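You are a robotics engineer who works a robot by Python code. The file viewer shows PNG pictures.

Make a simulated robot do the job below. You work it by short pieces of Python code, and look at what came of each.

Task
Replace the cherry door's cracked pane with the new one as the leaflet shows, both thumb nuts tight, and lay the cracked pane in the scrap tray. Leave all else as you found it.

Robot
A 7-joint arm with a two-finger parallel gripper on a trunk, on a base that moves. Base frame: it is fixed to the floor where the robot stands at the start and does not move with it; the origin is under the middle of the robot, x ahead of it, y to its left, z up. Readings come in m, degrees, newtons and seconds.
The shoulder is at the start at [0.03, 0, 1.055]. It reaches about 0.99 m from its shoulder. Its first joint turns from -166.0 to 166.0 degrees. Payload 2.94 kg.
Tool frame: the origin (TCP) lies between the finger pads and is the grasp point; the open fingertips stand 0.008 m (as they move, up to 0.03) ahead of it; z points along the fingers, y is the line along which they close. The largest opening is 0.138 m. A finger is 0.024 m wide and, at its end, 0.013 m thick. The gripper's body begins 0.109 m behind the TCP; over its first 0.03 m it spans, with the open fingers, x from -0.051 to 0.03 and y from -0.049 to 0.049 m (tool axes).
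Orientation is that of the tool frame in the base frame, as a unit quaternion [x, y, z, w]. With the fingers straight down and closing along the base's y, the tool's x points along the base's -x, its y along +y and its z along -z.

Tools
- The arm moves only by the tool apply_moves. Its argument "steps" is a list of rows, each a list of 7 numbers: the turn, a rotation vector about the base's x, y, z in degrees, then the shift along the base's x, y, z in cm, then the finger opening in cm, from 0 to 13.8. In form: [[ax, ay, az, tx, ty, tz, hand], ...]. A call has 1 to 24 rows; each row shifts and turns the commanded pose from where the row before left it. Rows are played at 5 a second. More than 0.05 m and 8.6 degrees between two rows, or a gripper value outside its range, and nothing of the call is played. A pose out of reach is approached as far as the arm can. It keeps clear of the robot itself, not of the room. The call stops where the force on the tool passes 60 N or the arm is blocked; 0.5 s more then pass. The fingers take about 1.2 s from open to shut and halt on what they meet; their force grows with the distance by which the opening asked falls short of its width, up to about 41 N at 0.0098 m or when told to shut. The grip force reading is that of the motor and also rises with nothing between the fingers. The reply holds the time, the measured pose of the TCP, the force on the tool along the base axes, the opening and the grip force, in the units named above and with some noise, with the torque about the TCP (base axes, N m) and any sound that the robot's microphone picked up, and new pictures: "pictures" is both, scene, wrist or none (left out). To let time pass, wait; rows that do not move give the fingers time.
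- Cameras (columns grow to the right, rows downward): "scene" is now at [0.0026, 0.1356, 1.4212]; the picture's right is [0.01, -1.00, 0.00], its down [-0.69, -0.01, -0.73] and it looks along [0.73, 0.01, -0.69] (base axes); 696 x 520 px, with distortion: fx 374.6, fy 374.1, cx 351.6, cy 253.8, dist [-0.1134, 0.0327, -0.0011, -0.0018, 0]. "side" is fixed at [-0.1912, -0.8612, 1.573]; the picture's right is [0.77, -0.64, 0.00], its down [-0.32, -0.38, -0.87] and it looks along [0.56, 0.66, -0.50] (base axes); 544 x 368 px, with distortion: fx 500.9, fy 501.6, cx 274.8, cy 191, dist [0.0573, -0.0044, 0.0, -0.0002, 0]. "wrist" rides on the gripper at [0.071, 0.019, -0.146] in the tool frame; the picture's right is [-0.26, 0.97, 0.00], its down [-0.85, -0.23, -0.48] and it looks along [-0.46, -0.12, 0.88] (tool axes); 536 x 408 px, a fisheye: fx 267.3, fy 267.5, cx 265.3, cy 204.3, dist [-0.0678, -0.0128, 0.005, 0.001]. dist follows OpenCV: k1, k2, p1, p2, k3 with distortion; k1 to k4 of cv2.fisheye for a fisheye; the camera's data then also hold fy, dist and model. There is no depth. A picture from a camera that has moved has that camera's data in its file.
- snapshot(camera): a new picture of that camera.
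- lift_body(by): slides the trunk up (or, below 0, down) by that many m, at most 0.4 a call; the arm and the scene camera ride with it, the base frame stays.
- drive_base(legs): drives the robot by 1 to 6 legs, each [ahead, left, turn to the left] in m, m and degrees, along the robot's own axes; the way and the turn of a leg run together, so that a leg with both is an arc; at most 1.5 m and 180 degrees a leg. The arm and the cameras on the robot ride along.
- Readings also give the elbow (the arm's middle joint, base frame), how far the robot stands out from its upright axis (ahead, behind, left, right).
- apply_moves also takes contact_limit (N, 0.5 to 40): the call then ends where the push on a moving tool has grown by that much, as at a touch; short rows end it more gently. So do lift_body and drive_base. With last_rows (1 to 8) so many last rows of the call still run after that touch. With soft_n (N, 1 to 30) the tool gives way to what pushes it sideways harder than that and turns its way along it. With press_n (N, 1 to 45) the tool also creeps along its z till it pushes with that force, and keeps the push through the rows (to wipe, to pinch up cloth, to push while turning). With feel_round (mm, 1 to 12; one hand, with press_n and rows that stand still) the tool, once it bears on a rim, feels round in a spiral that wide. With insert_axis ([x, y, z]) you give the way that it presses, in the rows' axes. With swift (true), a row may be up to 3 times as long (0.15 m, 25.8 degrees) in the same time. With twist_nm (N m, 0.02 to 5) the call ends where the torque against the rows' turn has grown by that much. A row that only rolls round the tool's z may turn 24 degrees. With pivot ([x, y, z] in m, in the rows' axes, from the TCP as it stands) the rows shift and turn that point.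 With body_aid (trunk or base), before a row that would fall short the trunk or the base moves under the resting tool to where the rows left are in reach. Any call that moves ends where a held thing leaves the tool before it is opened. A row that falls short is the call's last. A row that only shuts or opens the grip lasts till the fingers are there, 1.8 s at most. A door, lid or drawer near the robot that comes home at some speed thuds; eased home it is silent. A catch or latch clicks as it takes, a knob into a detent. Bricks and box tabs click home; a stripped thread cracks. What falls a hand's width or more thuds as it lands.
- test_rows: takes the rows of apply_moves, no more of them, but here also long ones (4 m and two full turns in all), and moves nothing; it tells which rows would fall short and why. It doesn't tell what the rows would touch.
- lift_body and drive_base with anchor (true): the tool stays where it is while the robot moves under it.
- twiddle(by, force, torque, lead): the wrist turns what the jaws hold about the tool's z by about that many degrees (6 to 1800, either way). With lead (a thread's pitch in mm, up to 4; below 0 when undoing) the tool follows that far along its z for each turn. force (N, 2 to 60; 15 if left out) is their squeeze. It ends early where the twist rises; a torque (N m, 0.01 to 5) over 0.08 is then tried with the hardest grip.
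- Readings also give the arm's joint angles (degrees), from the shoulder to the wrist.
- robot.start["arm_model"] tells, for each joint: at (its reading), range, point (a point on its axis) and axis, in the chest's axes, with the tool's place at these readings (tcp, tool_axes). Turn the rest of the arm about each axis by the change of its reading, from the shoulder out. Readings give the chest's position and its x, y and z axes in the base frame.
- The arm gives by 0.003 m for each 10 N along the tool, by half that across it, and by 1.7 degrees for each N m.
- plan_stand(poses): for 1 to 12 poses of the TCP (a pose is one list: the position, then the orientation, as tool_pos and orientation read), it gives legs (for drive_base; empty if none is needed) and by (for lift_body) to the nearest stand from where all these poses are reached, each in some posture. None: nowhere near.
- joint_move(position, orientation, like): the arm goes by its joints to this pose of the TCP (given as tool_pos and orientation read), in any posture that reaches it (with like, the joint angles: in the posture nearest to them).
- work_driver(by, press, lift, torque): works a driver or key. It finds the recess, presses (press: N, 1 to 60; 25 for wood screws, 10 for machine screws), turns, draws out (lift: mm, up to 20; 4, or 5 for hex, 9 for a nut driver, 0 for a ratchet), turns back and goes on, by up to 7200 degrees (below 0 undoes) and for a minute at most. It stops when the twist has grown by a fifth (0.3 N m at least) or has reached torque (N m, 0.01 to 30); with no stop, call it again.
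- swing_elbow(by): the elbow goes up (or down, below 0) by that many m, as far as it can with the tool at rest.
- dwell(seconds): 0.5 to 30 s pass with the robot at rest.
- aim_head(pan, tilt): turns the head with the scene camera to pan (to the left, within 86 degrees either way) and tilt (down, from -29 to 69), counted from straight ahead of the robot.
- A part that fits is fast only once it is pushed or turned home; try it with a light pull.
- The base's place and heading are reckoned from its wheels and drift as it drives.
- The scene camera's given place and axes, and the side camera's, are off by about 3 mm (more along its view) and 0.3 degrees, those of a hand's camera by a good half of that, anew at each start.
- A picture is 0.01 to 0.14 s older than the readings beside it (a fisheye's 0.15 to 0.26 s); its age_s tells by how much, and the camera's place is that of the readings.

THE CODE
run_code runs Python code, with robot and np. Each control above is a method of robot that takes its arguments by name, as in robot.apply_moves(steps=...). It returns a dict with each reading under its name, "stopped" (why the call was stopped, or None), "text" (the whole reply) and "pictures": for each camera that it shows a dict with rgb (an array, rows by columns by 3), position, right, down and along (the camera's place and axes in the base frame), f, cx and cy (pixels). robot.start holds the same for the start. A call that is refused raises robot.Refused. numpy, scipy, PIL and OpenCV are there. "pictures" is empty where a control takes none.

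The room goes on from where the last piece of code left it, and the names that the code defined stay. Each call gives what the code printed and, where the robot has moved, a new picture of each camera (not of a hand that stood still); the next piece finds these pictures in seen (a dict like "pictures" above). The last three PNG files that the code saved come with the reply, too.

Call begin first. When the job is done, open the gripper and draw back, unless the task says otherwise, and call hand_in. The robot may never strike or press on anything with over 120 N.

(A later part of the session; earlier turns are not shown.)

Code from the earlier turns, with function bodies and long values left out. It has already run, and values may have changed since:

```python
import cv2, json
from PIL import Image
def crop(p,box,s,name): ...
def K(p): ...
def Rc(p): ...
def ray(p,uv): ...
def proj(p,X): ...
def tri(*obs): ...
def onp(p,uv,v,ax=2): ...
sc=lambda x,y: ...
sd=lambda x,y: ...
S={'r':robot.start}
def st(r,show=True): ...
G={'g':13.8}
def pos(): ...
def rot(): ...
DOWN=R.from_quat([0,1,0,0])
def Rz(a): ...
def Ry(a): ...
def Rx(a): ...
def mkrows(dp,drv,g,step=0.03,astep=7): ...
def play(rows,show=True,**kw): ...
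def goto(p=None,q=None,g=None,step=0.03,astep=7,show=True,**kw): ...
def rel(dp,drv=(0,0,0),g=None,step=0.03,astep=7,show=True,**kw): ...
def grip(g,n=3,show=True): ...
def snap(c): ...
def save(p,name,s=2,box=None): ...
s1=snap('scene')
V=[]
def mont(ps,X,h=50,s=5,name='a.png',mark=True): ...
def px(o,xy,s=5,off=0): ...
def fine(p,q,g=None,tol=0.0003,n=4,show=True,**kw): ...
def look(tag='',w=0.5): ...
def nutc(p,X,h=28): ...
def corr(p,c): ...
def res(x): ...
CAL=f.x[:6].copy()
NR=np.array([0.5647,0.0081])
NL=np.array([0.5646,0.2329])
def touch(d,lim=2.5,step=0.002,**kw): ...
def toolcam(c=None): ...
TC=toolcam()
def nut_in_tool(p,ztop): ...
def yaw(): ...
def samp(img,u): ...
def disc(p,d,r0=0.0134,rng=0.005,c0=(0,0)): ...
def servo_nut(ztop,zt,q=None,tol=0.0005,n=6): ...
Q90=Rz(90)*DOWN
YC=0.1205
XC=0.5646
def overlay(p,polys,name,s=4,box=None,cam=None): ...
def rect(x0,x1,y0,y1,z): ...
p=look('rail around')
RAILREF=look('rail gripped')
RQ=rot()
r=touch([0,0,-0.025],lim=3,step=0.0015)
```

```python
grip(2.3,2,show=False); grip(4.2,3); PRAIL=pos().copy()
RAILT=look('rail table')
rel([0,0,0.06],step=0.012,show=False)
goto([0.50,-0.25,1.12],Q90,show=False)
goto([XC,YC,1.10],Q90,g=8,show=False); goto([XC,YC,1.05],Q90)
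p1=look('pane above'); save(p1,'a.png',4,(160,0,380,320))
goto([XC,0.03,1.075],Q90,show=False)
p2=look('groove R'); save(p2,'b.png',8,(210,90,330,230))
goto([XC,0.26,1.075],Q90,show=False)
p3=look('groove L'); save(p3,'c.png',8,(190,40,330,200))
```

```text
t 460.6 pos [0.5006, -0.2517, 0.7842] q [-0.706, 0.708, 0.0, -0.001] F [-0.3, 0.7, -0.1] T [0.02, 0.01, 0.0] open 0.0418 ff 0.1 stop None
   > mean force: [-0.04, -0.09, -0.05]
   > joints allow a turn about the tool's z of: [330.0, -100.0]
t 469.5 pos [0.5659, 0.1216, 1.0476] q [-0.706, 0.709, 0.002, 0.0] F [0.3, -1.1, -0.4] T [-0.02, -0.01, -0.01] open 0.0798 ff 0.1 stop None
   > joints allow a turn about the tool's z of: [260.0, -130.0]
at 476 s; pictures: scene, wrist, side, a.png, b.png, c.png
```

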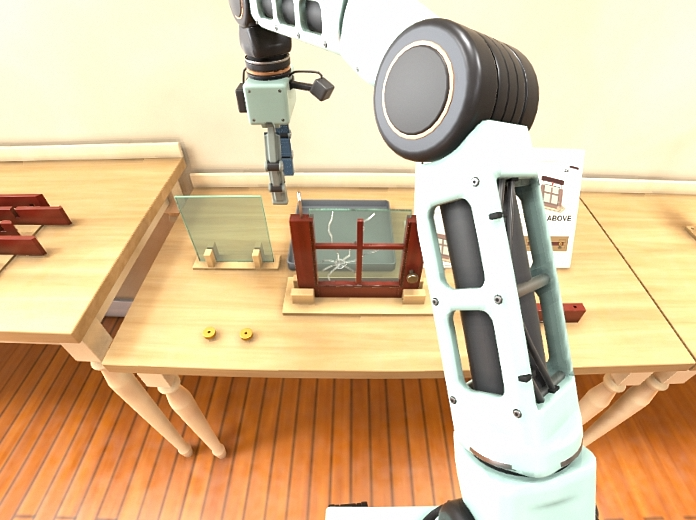

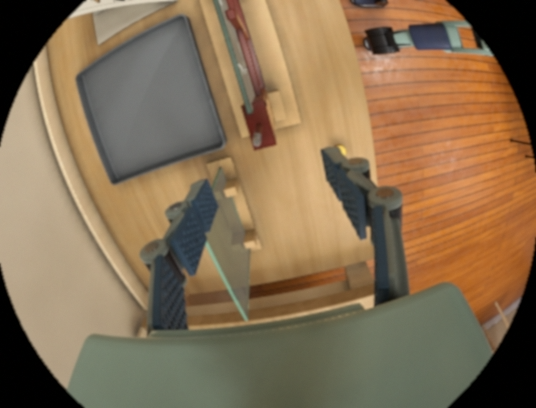

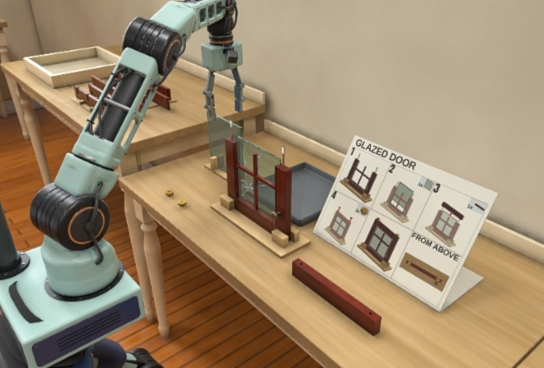

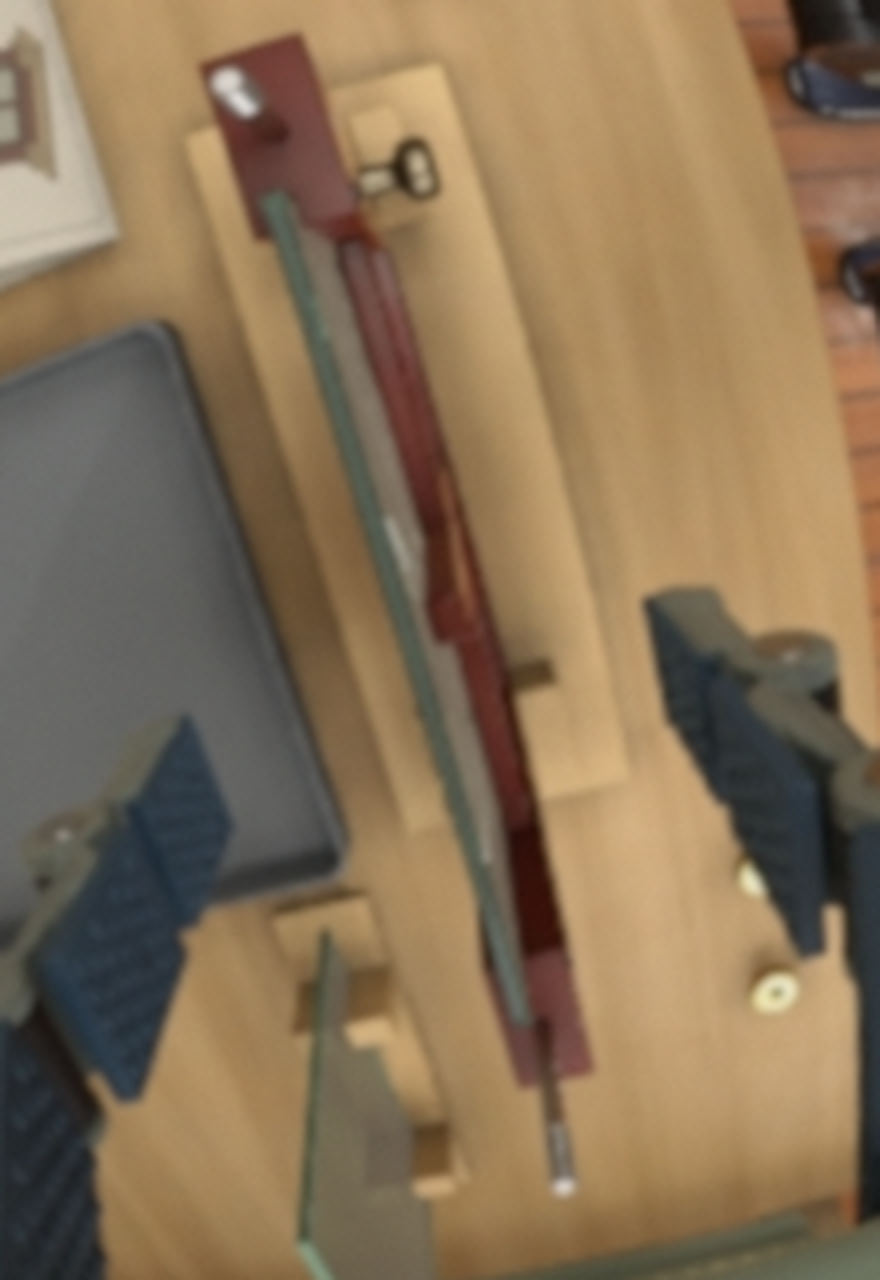

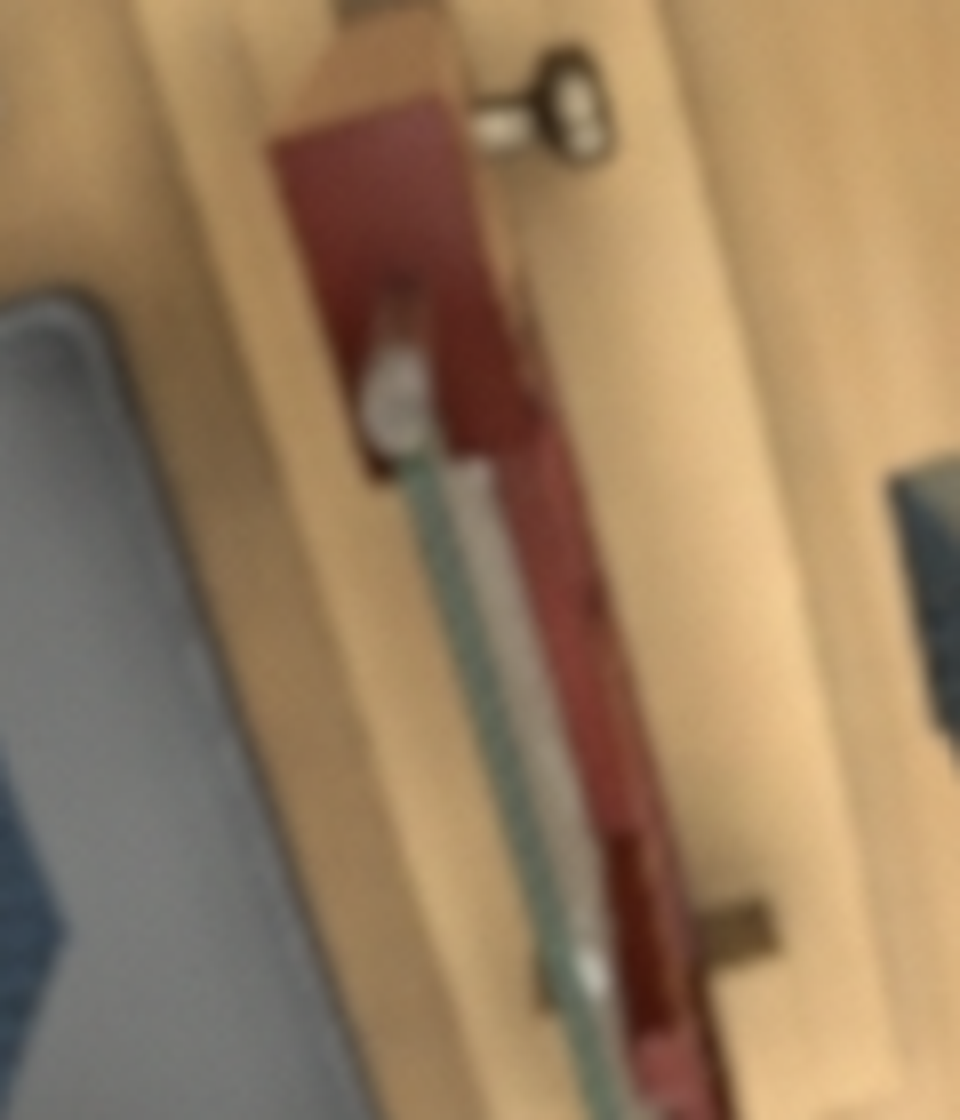

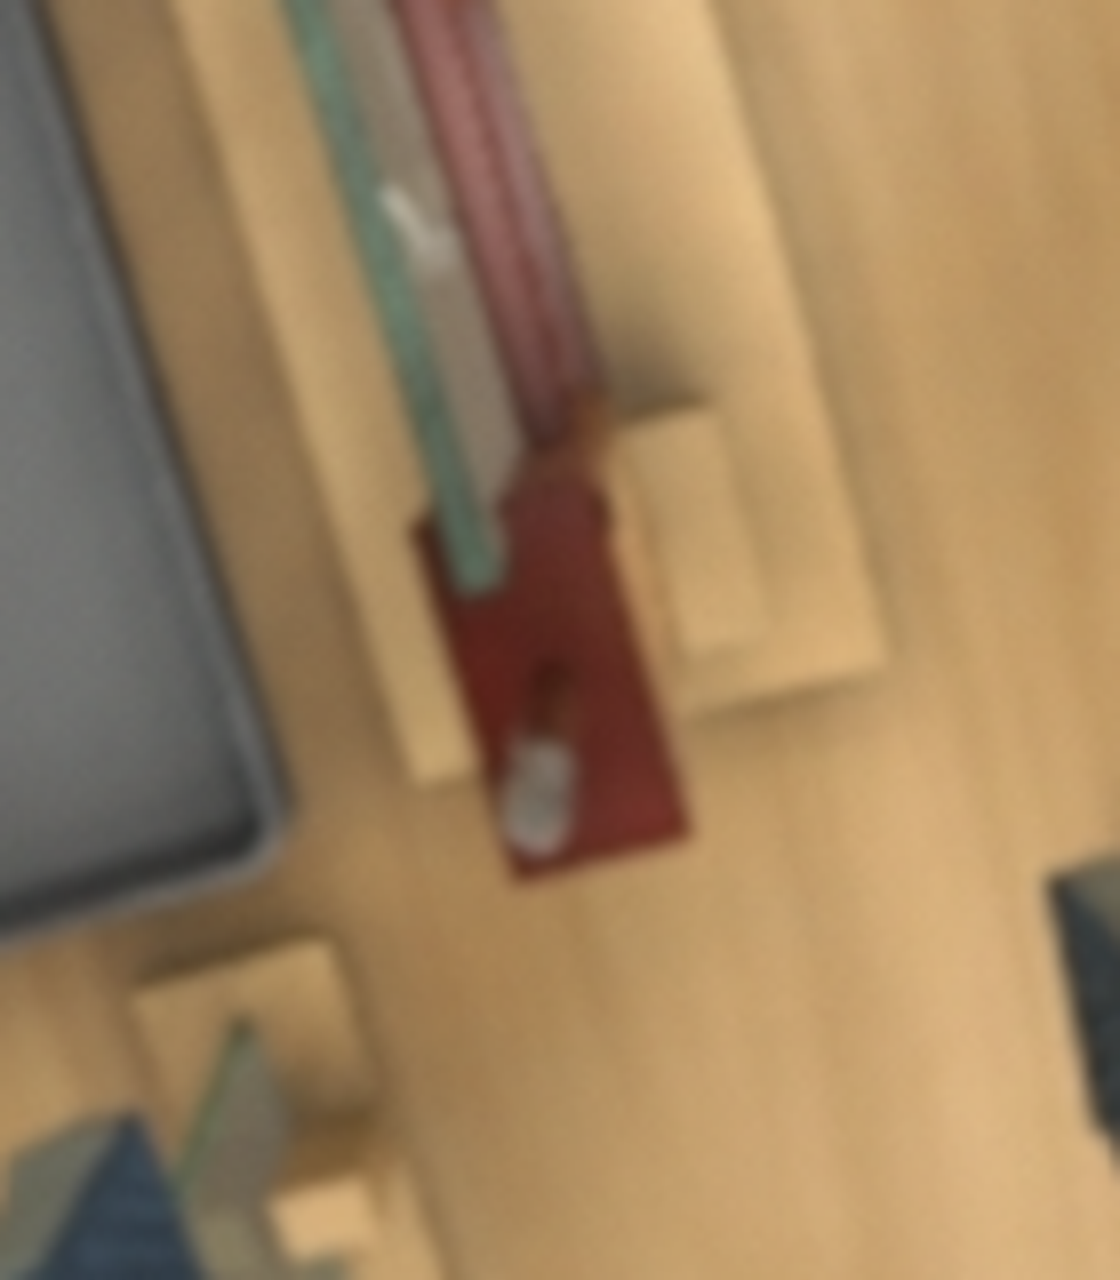

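```python
def U(o,s): return lambda x,y:(o[0]+(x+.5)/s-.5,o[1]+(y+.5)/s-.5)
c1,c2,c3=[corr(p,CAL) for p in (p1,p2,p3)]
u1,u2,u3=U((160,0),4),U((210,90),8),U((190,40),8)
print('pane L',tri((c1,u1(519,1021)),(c3,u3(478,592))))
print('stile L back outer',tri((c1,u1(519,1086)),(c3,u3(518,885))))
print('stile L front outer',tri((c1,u1(593,1071)),(c3,u3(693,835))))
print('stile R back outer',tri((c1,u1(200,67)),(c2,u2(270,150))))
print('stile R front outer',tri((c1,u1(300,35)),(c2,u2(440,93))))
print('stile R back inner',tri((c1,u1(258,240)),(c2,u2(372,482))))
print('stud L',tri((c1,u1(564,1186)),(c3,u3(535,825))),'stud R',tri((c1,u1(226,82)),(c2,u2(397,418))))
print('muntin',tri((c1,u1(455,620)),(c2,u2(668,1068))))
for z in (0.988,0.992,0.996): print(z,onp(c1,u1(274,195),z),onp(c1,u1(519,1021),z),onp(c3,u3(478,592),z))
print('stile L back inner',onp(c3,u3(410,522),0.978))
us=U((260,120),5)
for n,uv in dict(paneL=(247,441),paneR=(760,447),munt=(501,497),stileL=(150,473),stileLf=(148,505),studL=(193,358)).items(): print(n,onp(s1,us(*uv),{'munt':0.562,'stileL':0.5756,'stileLf':0.5536,'studL':0.5646}.get(n,0.5695),0))
pa=corr([v for v in V if v['tag']=='rail above'][0],CAL); ua=U((0,0),2.5)
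for uv in [(520,197),(235,330),(352,591),(625,520)]: print('tray',onp(pa,ua(*uv),0.762))
print('tray corner tri',tri((pa,ua(235,330)),(c3,(77,75))),tri((pa,ua(352,591)),(c3,(112,184))))
```

```text
pane L (array([0.5683, 0.2182, 0.9925]), [0.0003, 0.0003])
stile L back outer (array([0.5753, 0.2559, 0.9753]), [0.0002, 0.0002])
stile L front outer (array([0.554 , 0.2546, 0.9773]), [0.0003, 0.0003])
stile R back outer (array([ 0.5749, -0.0134,  0.9776]), [0.0011, 0.0011])
stile R front outer (array([ 0.5541, -0.0143,  0.9749]), [0.0008, 0.0008])
stile R back inner (array([0.5747, 0.0297, 0.9756]), [0.0008, 0.0008])
stud L (array([0.5645, 0.2339, 1.0354]), [0.0001, 0.0001]) stud R (array([0.5643, 0.0079, 1.0352]), [0.0011, 0.0011])
muntin (array([0.5586, 0.1222, 0.9729]), [0.0007, 0.0007])
0.988 [0.5685 0.0228 0.988 ] [0.5691 0.222  0.988 ] [0.5685 0.2188 0.988 ]
0.992 [0.5681 0.0234 0.992 ] [0.5687 0.2187 0.992 ] [0.5681 0.2183 0.992 ]
0.996 [0.5677 0.0239 0.996 ] [0.5683 0.2154 0.996 ] [0.5677 0.2177 0.996 ]
stile L back inner [0.5747 0.2102 0.978 ]
paneL [0.5695 0.2196 1.0033]
paneR [0.5695 0.0273 1.0019]
munt [0.562  0.1243 0.9831]
stileL [0.5756 0.2591 0.9835]
stileLf [0.5536 0.2568 0.9853]
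studL [0.5646 0.2355 1.0437]
tray [0.6454 0.0304 0.762 ]
tray [0.9186 0.0312 0.762 ]
tray [0.9201 0.2991 0.762 ]
tray [0.6463 0.2923 0.762 ]
tray corner tri (array([0.9036, 0.0319, 0.7778]), [0.0017, 0.0017]) (array([0.9049, 0.2891, 0.7807]), [0.0, 0.0])
at 476 s; pictures: none, as the robot has not moved
```

```python
goto([XC,0.26,1.12],Q90,g=13.8,show=False)
goto([0.70,0.30,1.08],Ry(-15)*Q90)
t1=look('tray1'); save(t1,'a.png',2.5)
goto([0.72,0.12,1.08],Ry(-15)*Q90,show=False)
goto([0.76,0.16,0.93],Ry(-12)*Q90)
print(S['r']['joint angles'],S['r']['elbow'])
t2=look('tray2'); save(t2,'b.png',2.5)
FG={}
for g in (13.8,12,10,8,6,4,2,0.5):
    grip(g,3,show=False); FG[g]=look('fg'); FG[g]['w']=S['r']['opening']
ims=[np.array(Image.fromarray(FG[g]['rgb']).crop((130,135,410,245)).resize((840,330),Image.BICUBIC)) for g in FG]
Image.fromarray(np.vstack([np.hstack(ims[i:i+2]) for i in range(0,8,2)])).save('c.png')
```

```text
t 477.8 pos [0.6505, 0.2864, 1.0943] q [0.705, -0.704, 0.059, -0.057] F [-0.5, -0.1, -0.8] T [0.0, 0.02, 0.02] open 0.1375 ff 0.1 stop None
   > out of reach, approached as far as the arm can: row 4 (row 4: the arm is stretched; short by 0.024 m and 2.0 degrees)
   > joints allow a turn about the tool's z of: [230.0, -110.0]
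t 482.3 pos [0.7608, 0.1617, 0.9285] q [-0.703, 0.703, -0.076, 0.071] F [-0.3, 0.2, -0.4] T [0.03, 0.0, 0.03] open 0.1375 ff 0.0 stop None
   > joints allow a turn about the tool's z of: [250.0, -100.0]
[-8.8, 67.0, 22.2, 25.3, -24.5, 78.2, -71.4] [0.368, 0.0657, 1.1679]
at 499 s; pictures: scene, wrist, side, a.png, b.png, c.png
```

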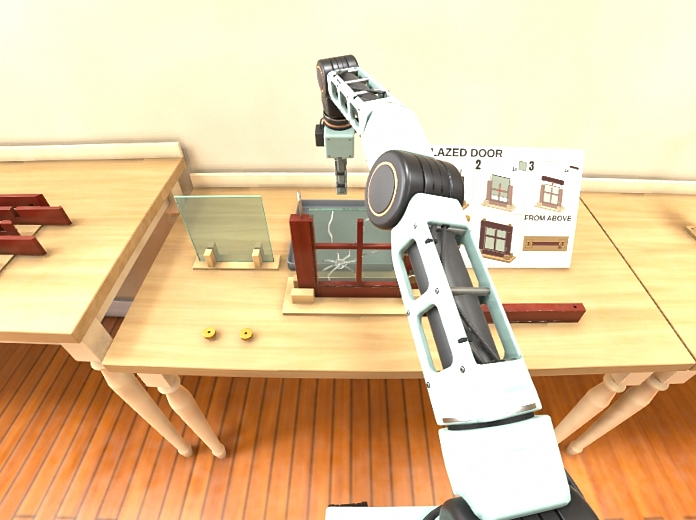

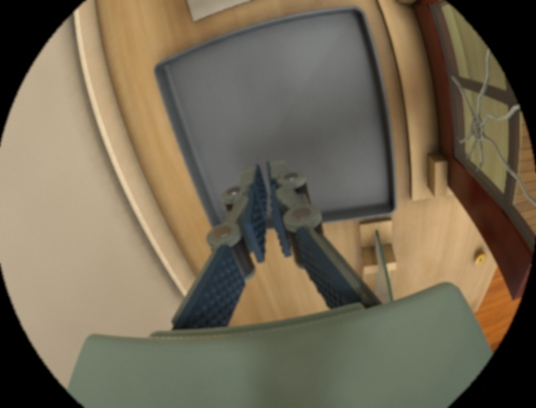

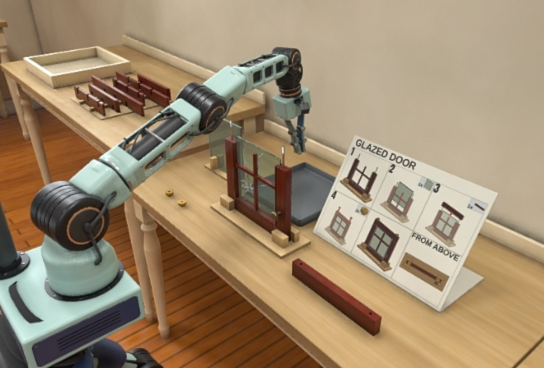

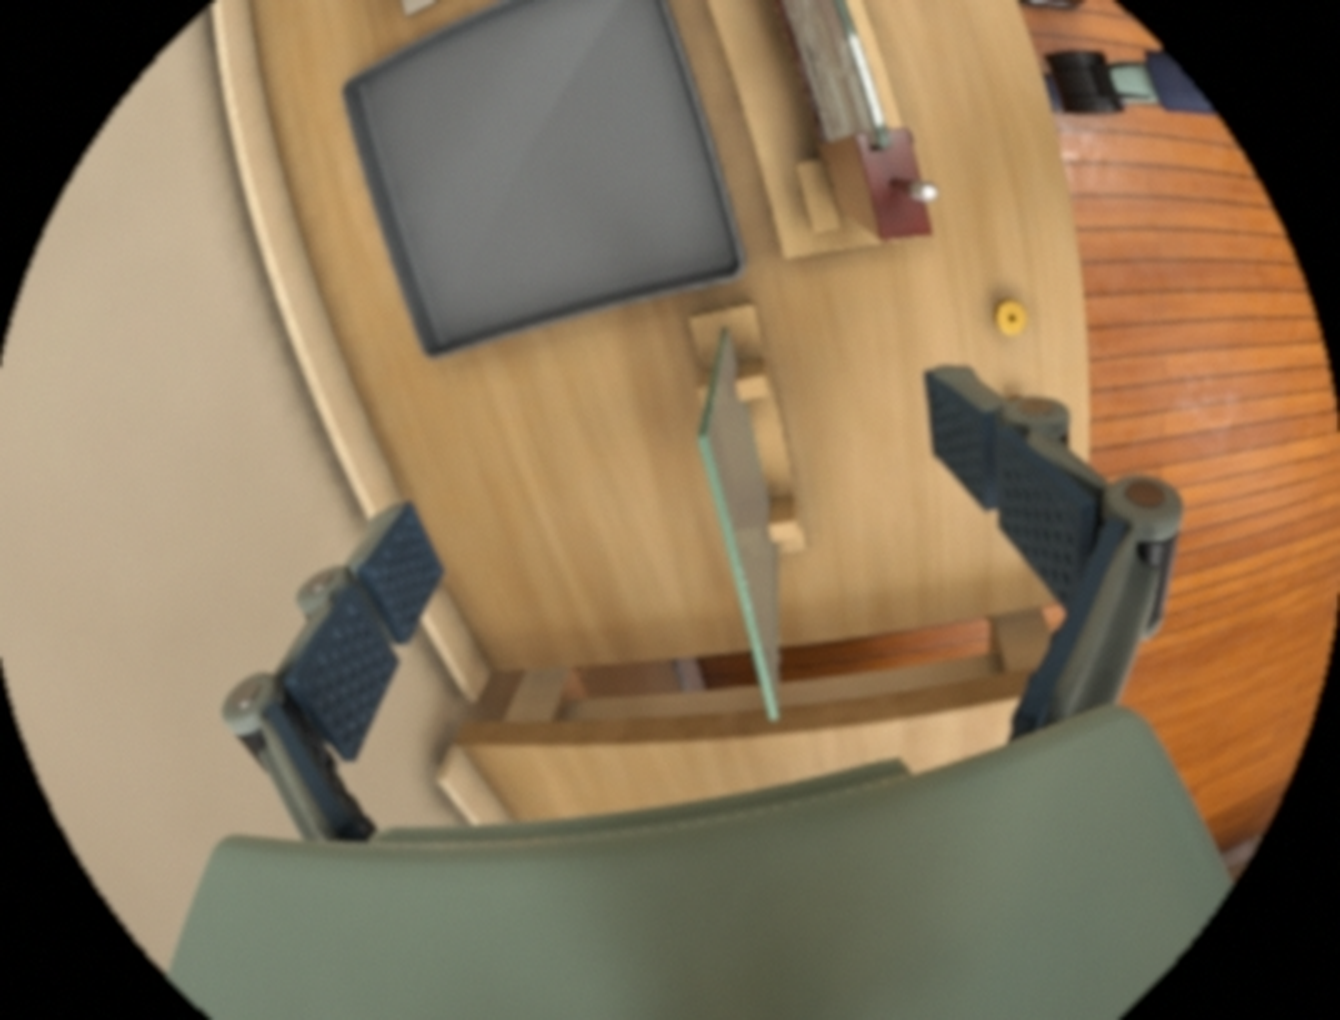

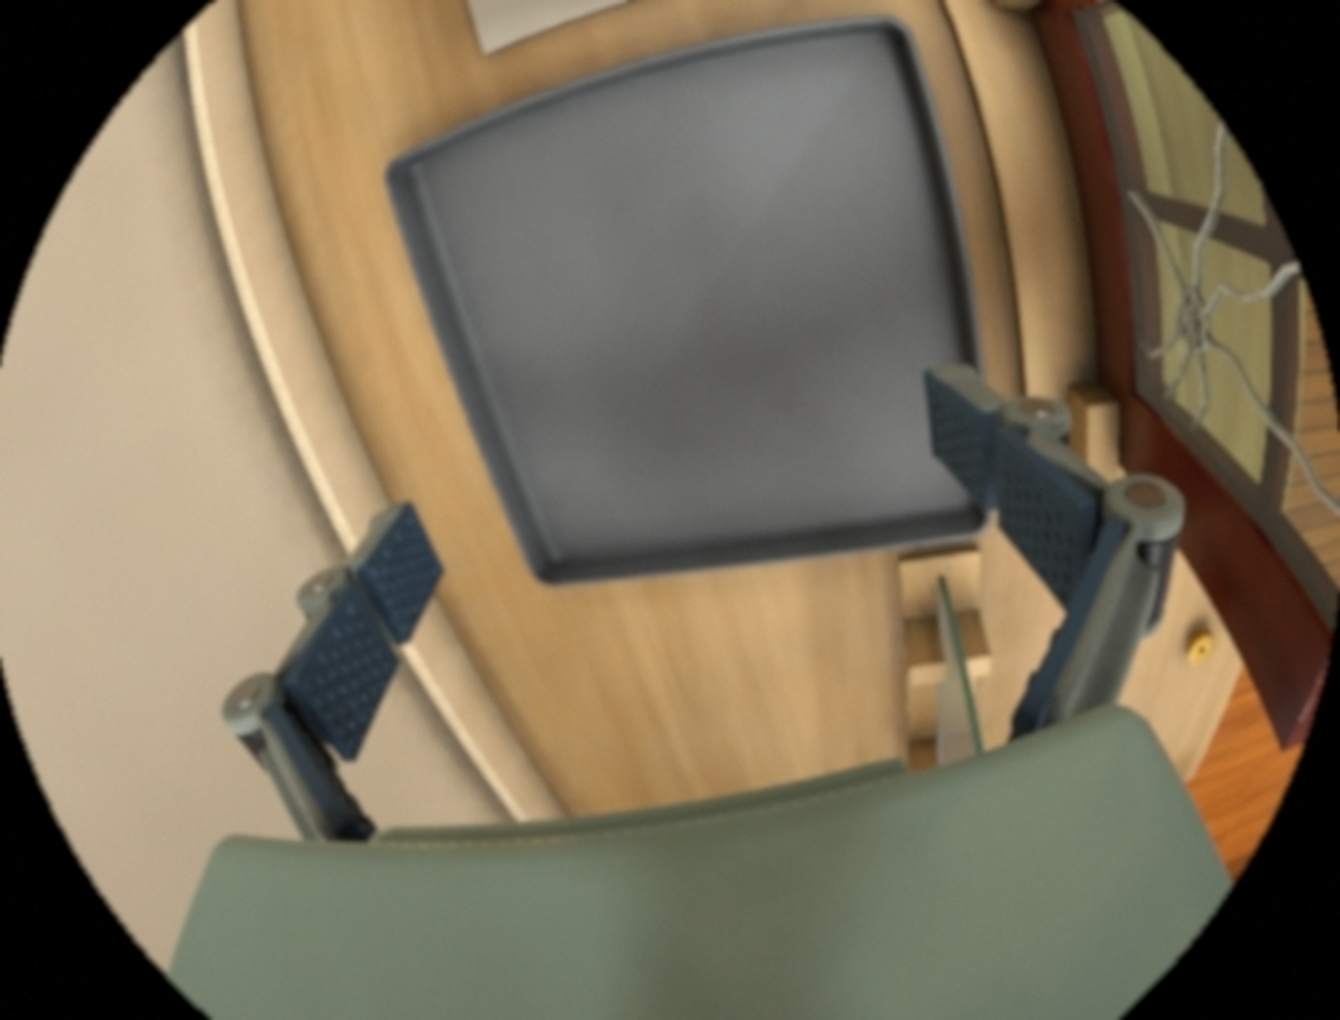

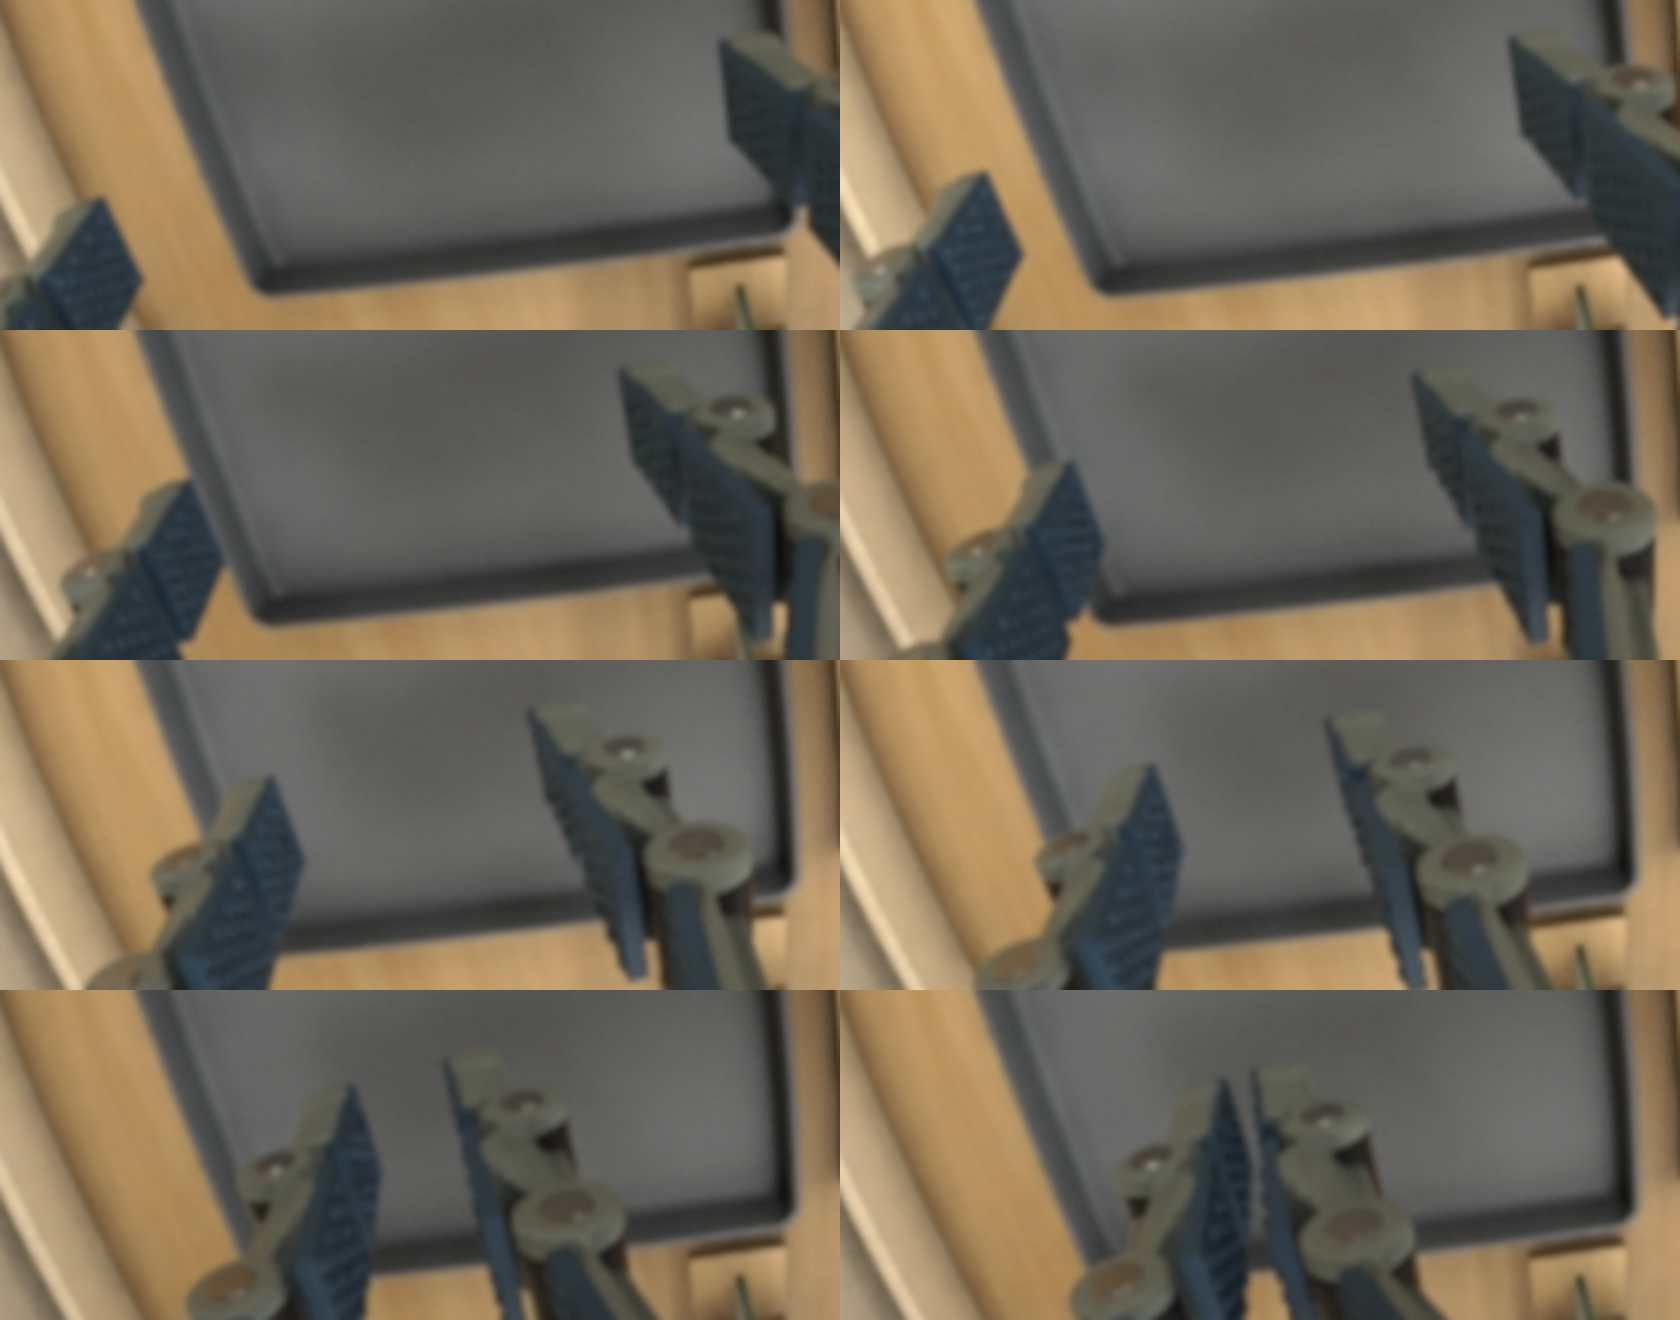

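```python
ct1,ct2=corr(t1,CAL),corr(t2,CAL)
print('rim FR',tri((ct1,ua(343,88)),(ct2,ua(386,168)),(pa,ua(235,330))))
print('rim FL',tri((ct1,ua(429,357)),(ct2,ua(543,587)),(pa,ua(352,591))))
print('rim NR',tri((ct2,ua(906,16)),(pa,ua(520,197))))
for n,uv in dict(floorFR=(418,174),floorFL=(557,552),floorFmid=(478,380),floorNmid=(940,230),floorRmid=(640,76),floorLmid=(760,536)).items(): print(n,onp(ct2,ua(*uv),0.743))
for n,uv in dict(rimFmid=(452,380),rimNmid=(962,230),rimRmid=(640,58),rimLmid=(760,566)).items(): print(n,onp(ct2,ua(*uv),0.765))
rt=corr([v for v in V if v['tag']=='railtouch'][0],CAL)
print('new TR',tri((ct1,ua(704,436)),(rt,ua(1133,483)),(pa,ua(595,743))))
print('new TL',tri((ct1,ua(774,718)),(rt,ua(1303,421))))
print('new BR',tri((ct1,ua(725,329)),(ct2,ua(941,578)),(pa,ua(610,566))))
tips={13.8:((720,40),(103,197)),12:((1509-840,37),(985-840,171)),10:((618,370-330),(192,480-330)),8:((1412-840,373-330),(1073-840,461-330)),6:((527,709-660),(271,775-660)),4:((1325-840,719-660),(1154-840,764-660)),2:((444,1058-990),(353,1084-990)),0.5:((1252-840,1072-990),(1226-840,1078-990))}
uf=U((130,135),3)
for g,(a,b) in tips.items():
    A,B=onp(TC,uf(*a),0.012,0),onp(TC,uf(*b),0.012,0); print(g,FG[g]['w'],A,B,round(A[1]-B[1],4))
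grip(0,2,show=False)
goto([0.775,0.16,0.785],Ry(-12)*Q90)
touch([0,0,-0.025],lim=2.5,step=0.0015)
rel([0,0,0.05],show=False); goto([0.74,0.15,0.95],Ry(-12)*Q90,show=False); goto([0.66,0.14,1.09],Ry(-8)*Q90)
```

```text
rim FR (array([0.9144, 0.0314, 0.7672]), [0.0003, 0.0004, 0.0])
rim FL (array([0.905 , 0.2898, 0.7803]), [0.0002, 0.0004, 0.0005])
rim NR (array([0.6452, 0.0298, 0.7643]), [0.0008, 0.0008])
floorFR [0.9106 0.0395 0.743 ]
floorFL [0.9089 0.2896 0.743 ]
floorFmid [0.9167 0.1686 0.743 ]
floorNmid [0.6533 0.1388 0.743 ]
floorRmid [0.7766 0.0322 0.743 ]
floorLmid [0.7793 0.2957 0.743 ]
rimFmid [0.9189 0.1595 0.765 ]
rimNmid [0.6465 0.1368 0.765 ]
rimRmid [0.7697 0.0271 0.765 ]
rimLmid [0.7785 0.3016 0.765 ]
new TR (array([0.6673, 0.333 , 0.9555]), [0.0014, 0.0006, 0.0008])
new TL (array([0.6718, 0.5332, 0.9463]), [0.0008, 0.0008])
new BR (array([0.6746, 0.3346, 0.7534]), [0.0012, 0.0007, 0.0017])
13.8 0.1375 [0.012  0.0696 0.0063] [ 0.012  -0.0696  0.0054] 0.1392
12 0.1198 [0.012  0.0605 0.0146] [ 0.012  -0.0612  0.014 ] 0.1217
10 0.0998 [0.012  0.0499 0.0197] [ 0.012  -0.05    0.0189] 0.0999
8 0.0797 [0.012  0.0402 0.0246] [ 0.012  -0.0405  0.0239] 0.0807
6 0.0595 [0.012  0.0301 0.0277] [ 0.012  -0.0315  0.0276] 0.0616
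4 0.0395 [0.012  0.0201 0.0277] [ 0.012  -0.0206  0.027 ] 0.0407
2 0.0205 [0.012  0.0105 0.0285] [ 0.012  -0.0111  0.0267] 0.0216
0.5 0.0049 [0.012  0.0029 0.0244] [ 0.012  -0.0032  0.0248] 0.0061
t 501.2 pos [0.7736, 0.1597, 0.7844] q [-0.703, 0.704, -0.073, 0.076] F [-0.4, 0.9, 0.3] T [0.0, -0.01, 0.03] open 0.0 ff 32.3 stop None
   > joints allow a turn about the tool's z of: [250.0, -100.0]
t 504.0 pos [0.7726, 0.1601, 0.772] q [-0.703, 0.704, -0.074, 0.075] F [-0.5, 0.2, -0.4] T [-0.04, 0.0, 0.01] open 0.0 ff 31.7 stop stopped in row 12: the force on the tool changed by as much as was asked; the commanded pose now lies on the row's line, as far along as the tool got
   > joints allow a turn about the tool's z of: [250.0, -100.0]
   > stopped in row 12: the force on the tool changed by as much as was asked; the commanded pose now lies on the row's line, as far along as the tool got
t 507.9 pos [0.661, 0.1433, 1.0889] q [-0.705, 0.706, -0.049, 0.048] F [0.9, 0.5, -0.1] T [-0.02, 0.01, -0.04] open 0.0 ff 32.0 stop None
   > joints allow a turn about the tool's z of: [260.0, -110.0]
at 508 s; pictures: scene, wrist, side
```

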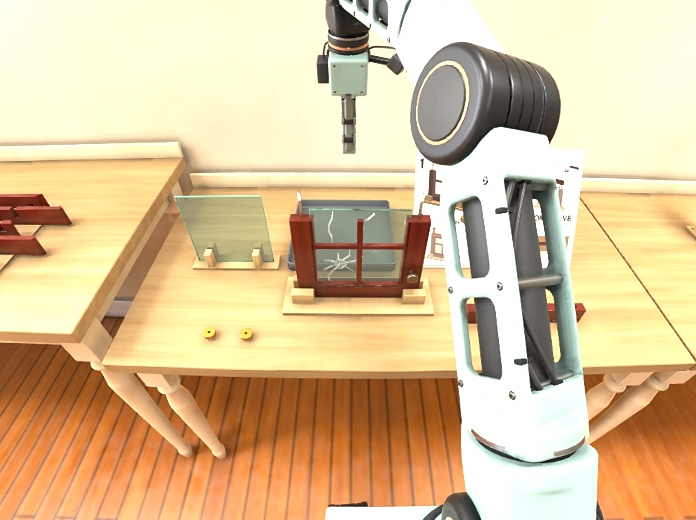

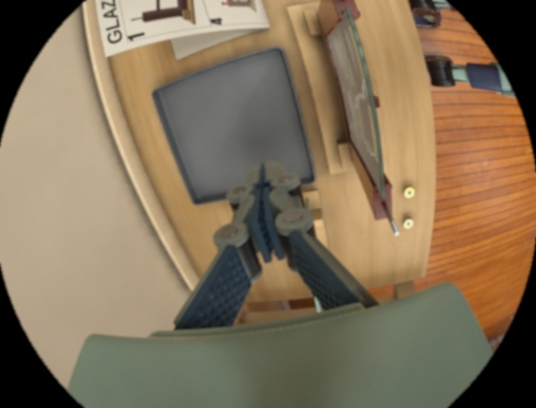

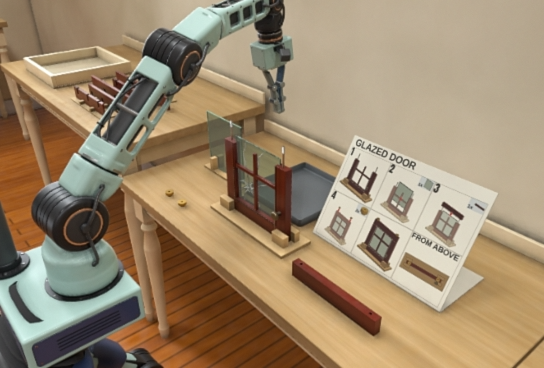

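```python
goto([0.46,0.10,1.15],Q90,g=8,show=False)
r=st(robot.drive_base(legs=[[0.09,0.14,0]])); print(r['robot x, y, heading'],r['chest position'],r['chest axes'],r['joint angles'],r['stands out'])
print(robot.plan_stand(poses=[[0.672,0.43,0.97,*Q90.as_quat()],[0.672,0.43,1.08,*Q90.as_quat()],[0.568,0.12,1.26,*Q90.as_quat()],[0.5,-0.25,0.784,*Q90.as_quat()],[0.45,0.36,0.772,*DOWN.as_quat()]])['text'])
```

```text
t 511.9 pos [0.5488, 0.2409, 1.1484] q [0.709, -0.705, 0.0, -0.001] F [-0.2, 0.0, 0.0] T [0.02, -0.04, 0.0] open 0.0806 ff 0.1 stop None
[0.0882, 0.1391, -0.1] [0.0904, 0.1408, 1.0549] [[1.0, -0.0004, 0.0001], [0.0004, 1.0, 0.0001], [-0.0001, -0.0001, 1.0]] [8.8, 9.7, 25.8, 84.3, -4.2, 86.9, -73.5] [0.522, 0.283, 0.283, 0.283]
legs: [[0.075, 0.075, 0.0]]
by: 0.1
at 512 s; pictures: scene, wrist, side
```

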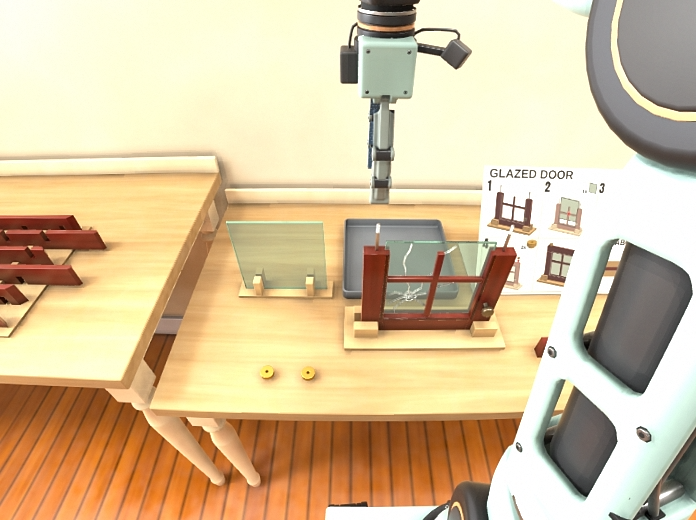

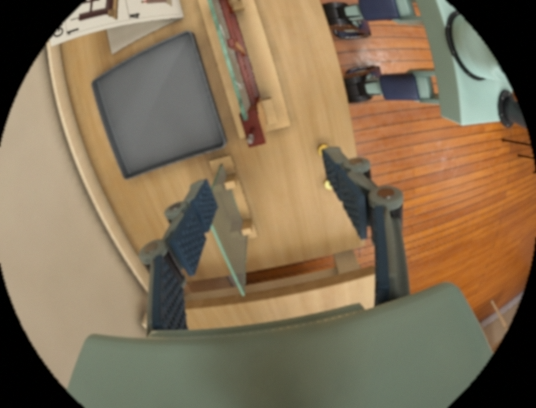

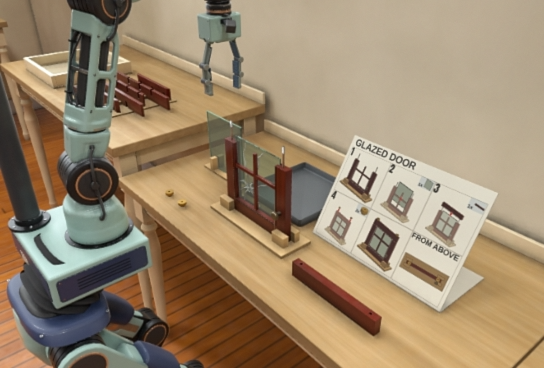

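```python
r=st(robot.lift_body(by=0.1)); print(r['chest position'],r['trunk travel left (down, up)'])
def test(*poses):
    p=pos(); q=rot(); rows=[]
    for P_,Q_ in poses:
        rows.append([*map(float,(Q_*q.inv()).as_rotvec(degrees=True)),*map(float,(np.array(P_)-p)*100),float(G['g'])]); p=np.array(P_); q=Q_
    print(robot.test_rows(steps=rows)['text'])
test(([0.672,0.43,1.08],Q90),([0.672,0.43,0.97],Q90),([0.672,0.43,1.08],Q90),([0.568,0.30,1.28],Q90),([0.568,0.12,1.28],Q90))
test(([0.5,-0.25,1.1],Q90),([0.5,-0.25,0.784],Q90),([0.5,-0.25,1.1],Q90))
test(([0.568,0.14,1.25],Q90),([0.72,0.14,1.15],Ry(-20)*Q90),([0.79,0.14,0.93],Ry(-32)*Q90),([0.76,0.14,0.78],Ry(-20)*Q90))
goto([XC,YC,1.10],Q90,g=8,show=False); goto([XC,YC,1.05],Q90)
p1b=look('pane above2')
DM=[rect(XC-.011,XC+.011,YC-.135,YC-.090,0.977),rect(XC-.011,XC+.011,YC+.090,YC+.135,0.977),[*NL,1.035],[*NR,1.035],[0.5683,0.023,0.993],[0.5683,0.218,0.993]]
a=overlay(p1,DM,'a.png',4,(190,0,330,320),c1); b=overlay(p1b,DM,'a.png',4,(190,0,330,320),corr(p1b,CAL))
Image.fromarray(np.hstack([a,b])).save('a.png')
```

```text
t 513.7 pos [0.549, 0.2423, 1.2471] q [0.71, -0.704, 0.0, 0.0] F [-0.4, 0.0, -0.3] T [0.02, 0.01, -0.02] open 0.0806 ff 0.0 stop None
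[0.0898, 0.1409, 1.1561] [-0.376, 0.078]
every row is in reach
every row is in reach
every row is in reach
t 516.3 pos [0.5637, 0.1211, 1.0506] q [-0.707, 0.707, -0.004, 0.001] F [-0.6, -0.1, 0.6] T [-0.04, 0.04, 0.0] open 0.0806 ff 0.1 stop None
   > joints allow a turn about the tool's z of: [320.0, -130.0]
at 517 s; pictures: scene, wrist, side, a.png
```

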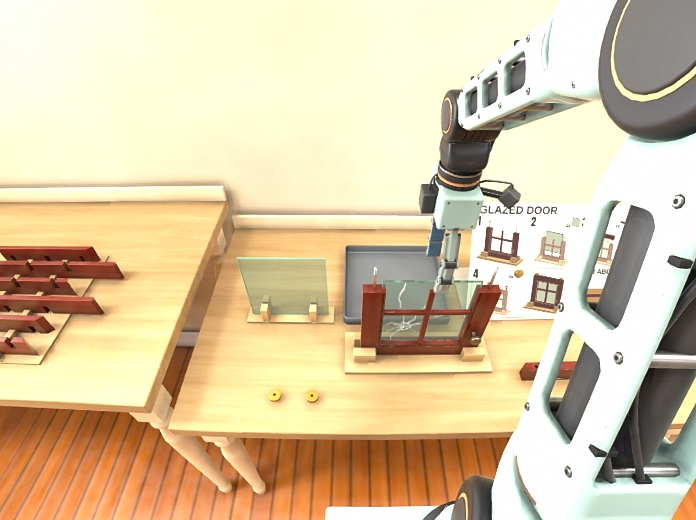

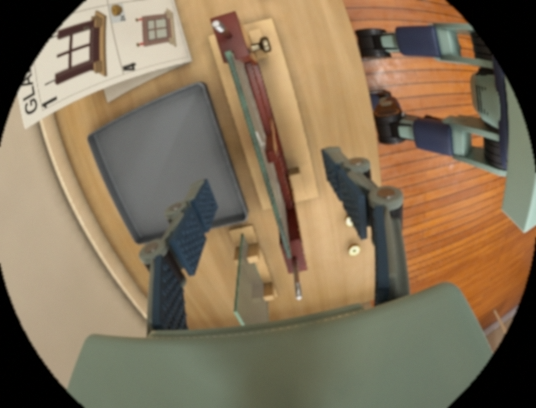

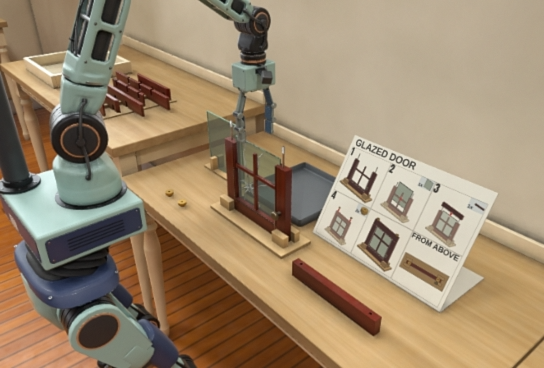

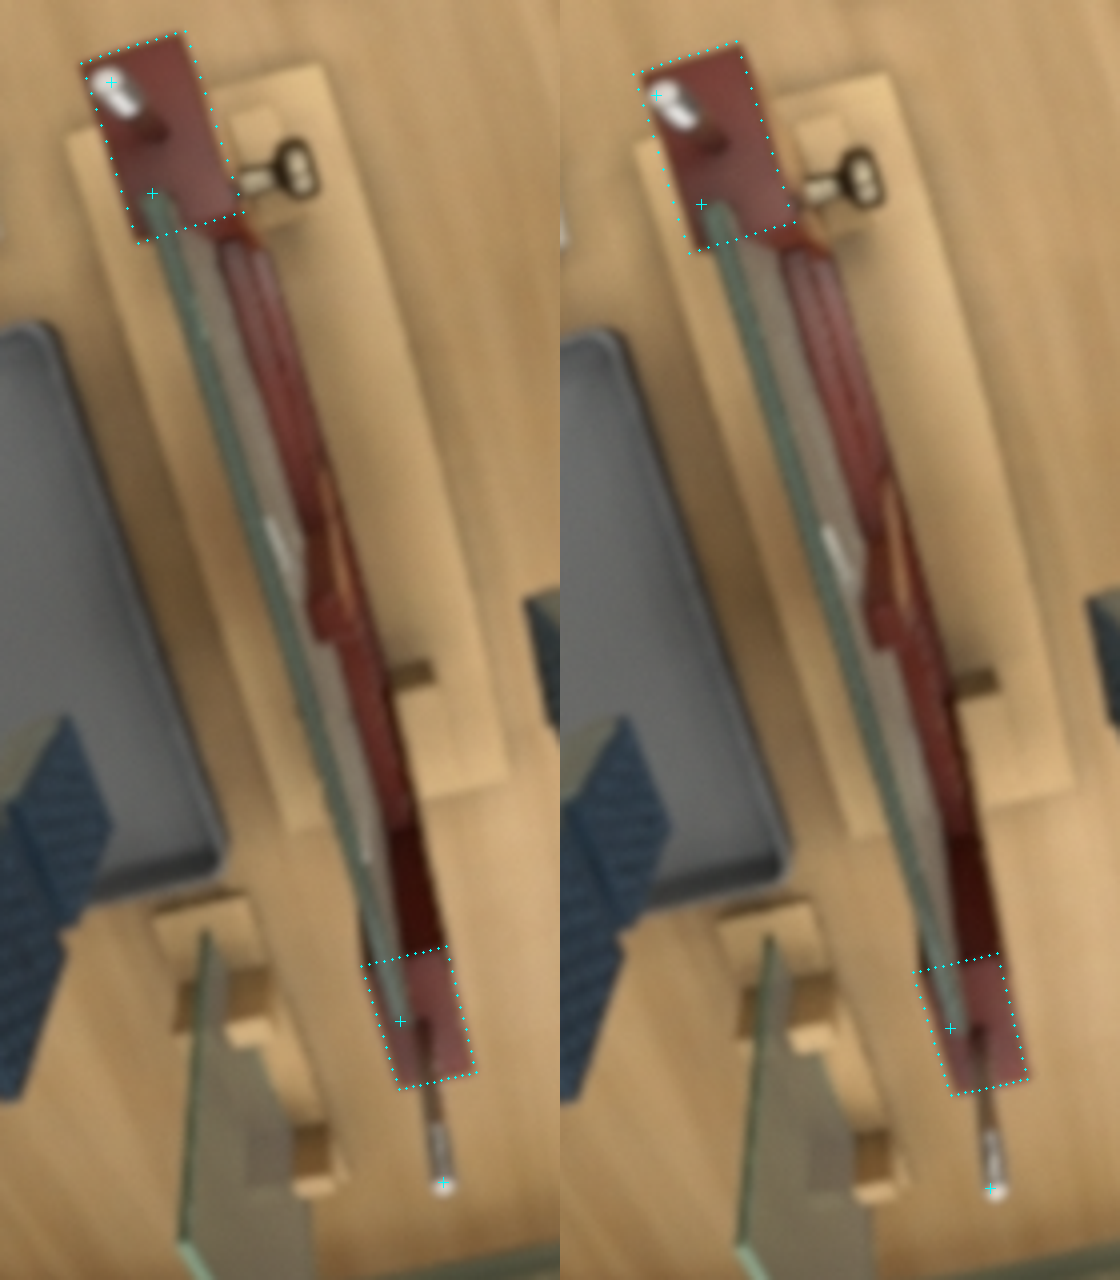

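```python
def edge_in_tool(p,d,xs,y0=0,half=0.008):
    img=cv2.GaussianBlur(p['rgb'].astype(np.float32),(0,0),0.6); out=[]
    for x in xs:
        ys=y0+np.linspace(-half,half,65); acc=0
        for dx in np.linspace(-0.004,0.004,5):
            v=samp(img,proj(TC,np.c_[np.full(65,x+dx),ys,np.full(65,d)])); acc=acc+(v[:,1]-v[:,0])/(v.sum(1)+30)
        acc/=5; w=np.clip(acc-(acc.max()*0.35),0,None)
        out.append(((w*ys).sum()/w.sum(),acc.max()))
    return np.array(out)
def edge_fit(p,ztop,xs,y0=0):
    o=edge_in_tool(p,p['tcp'][2]-ztop,xs,y0); k=np.polyfit(xs,o[:,0],1)
    print('  edge y mm',(o[:,0]*1000).round(1),'peak',o[:,1].round(3),'-> off',round(k[1]*1000,2),'angle',round(np.degrees(k[0]),2)); return k
edge_fit(p1b,0.993,np.arange(-0.08,0.081,0.02),-0.004)
goto([0.5672,YC-0.022,1.035],Q90,g=3.0,show=False)
p=look('old pane hover'); k=edge_fit(p,0.993,np.array([-0.09,-0.07,-0.05,-0.02,0,0.02,0.04,0.06])); print(pos(),yaw())
save(p,'a.png',4,(190,0,350,330))
```

```text
edge y mm [-4.6 -4.1 -4.2 -4.4 -4.5 -4.4 -4.5 -4.5 -4.5] peak [0.019 0.01  0.017 0.018 0.02  0.027 0.028 0.027 0.027] -> off -4.4 angle -0.06
  edge y mm [-1.3 -0.8 -1.  -1.2 -1.  -1.2 -1.2 -1.1] peak [0.021 0.013 0.014 0.02  0.019 0.027 0.03  0.024] -> off -1.12 angle -0.05
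[0.568  0.0983 1.034 ] 89.83768944406332
at 519 s; pictures: scene, wrist, side, a.png
```

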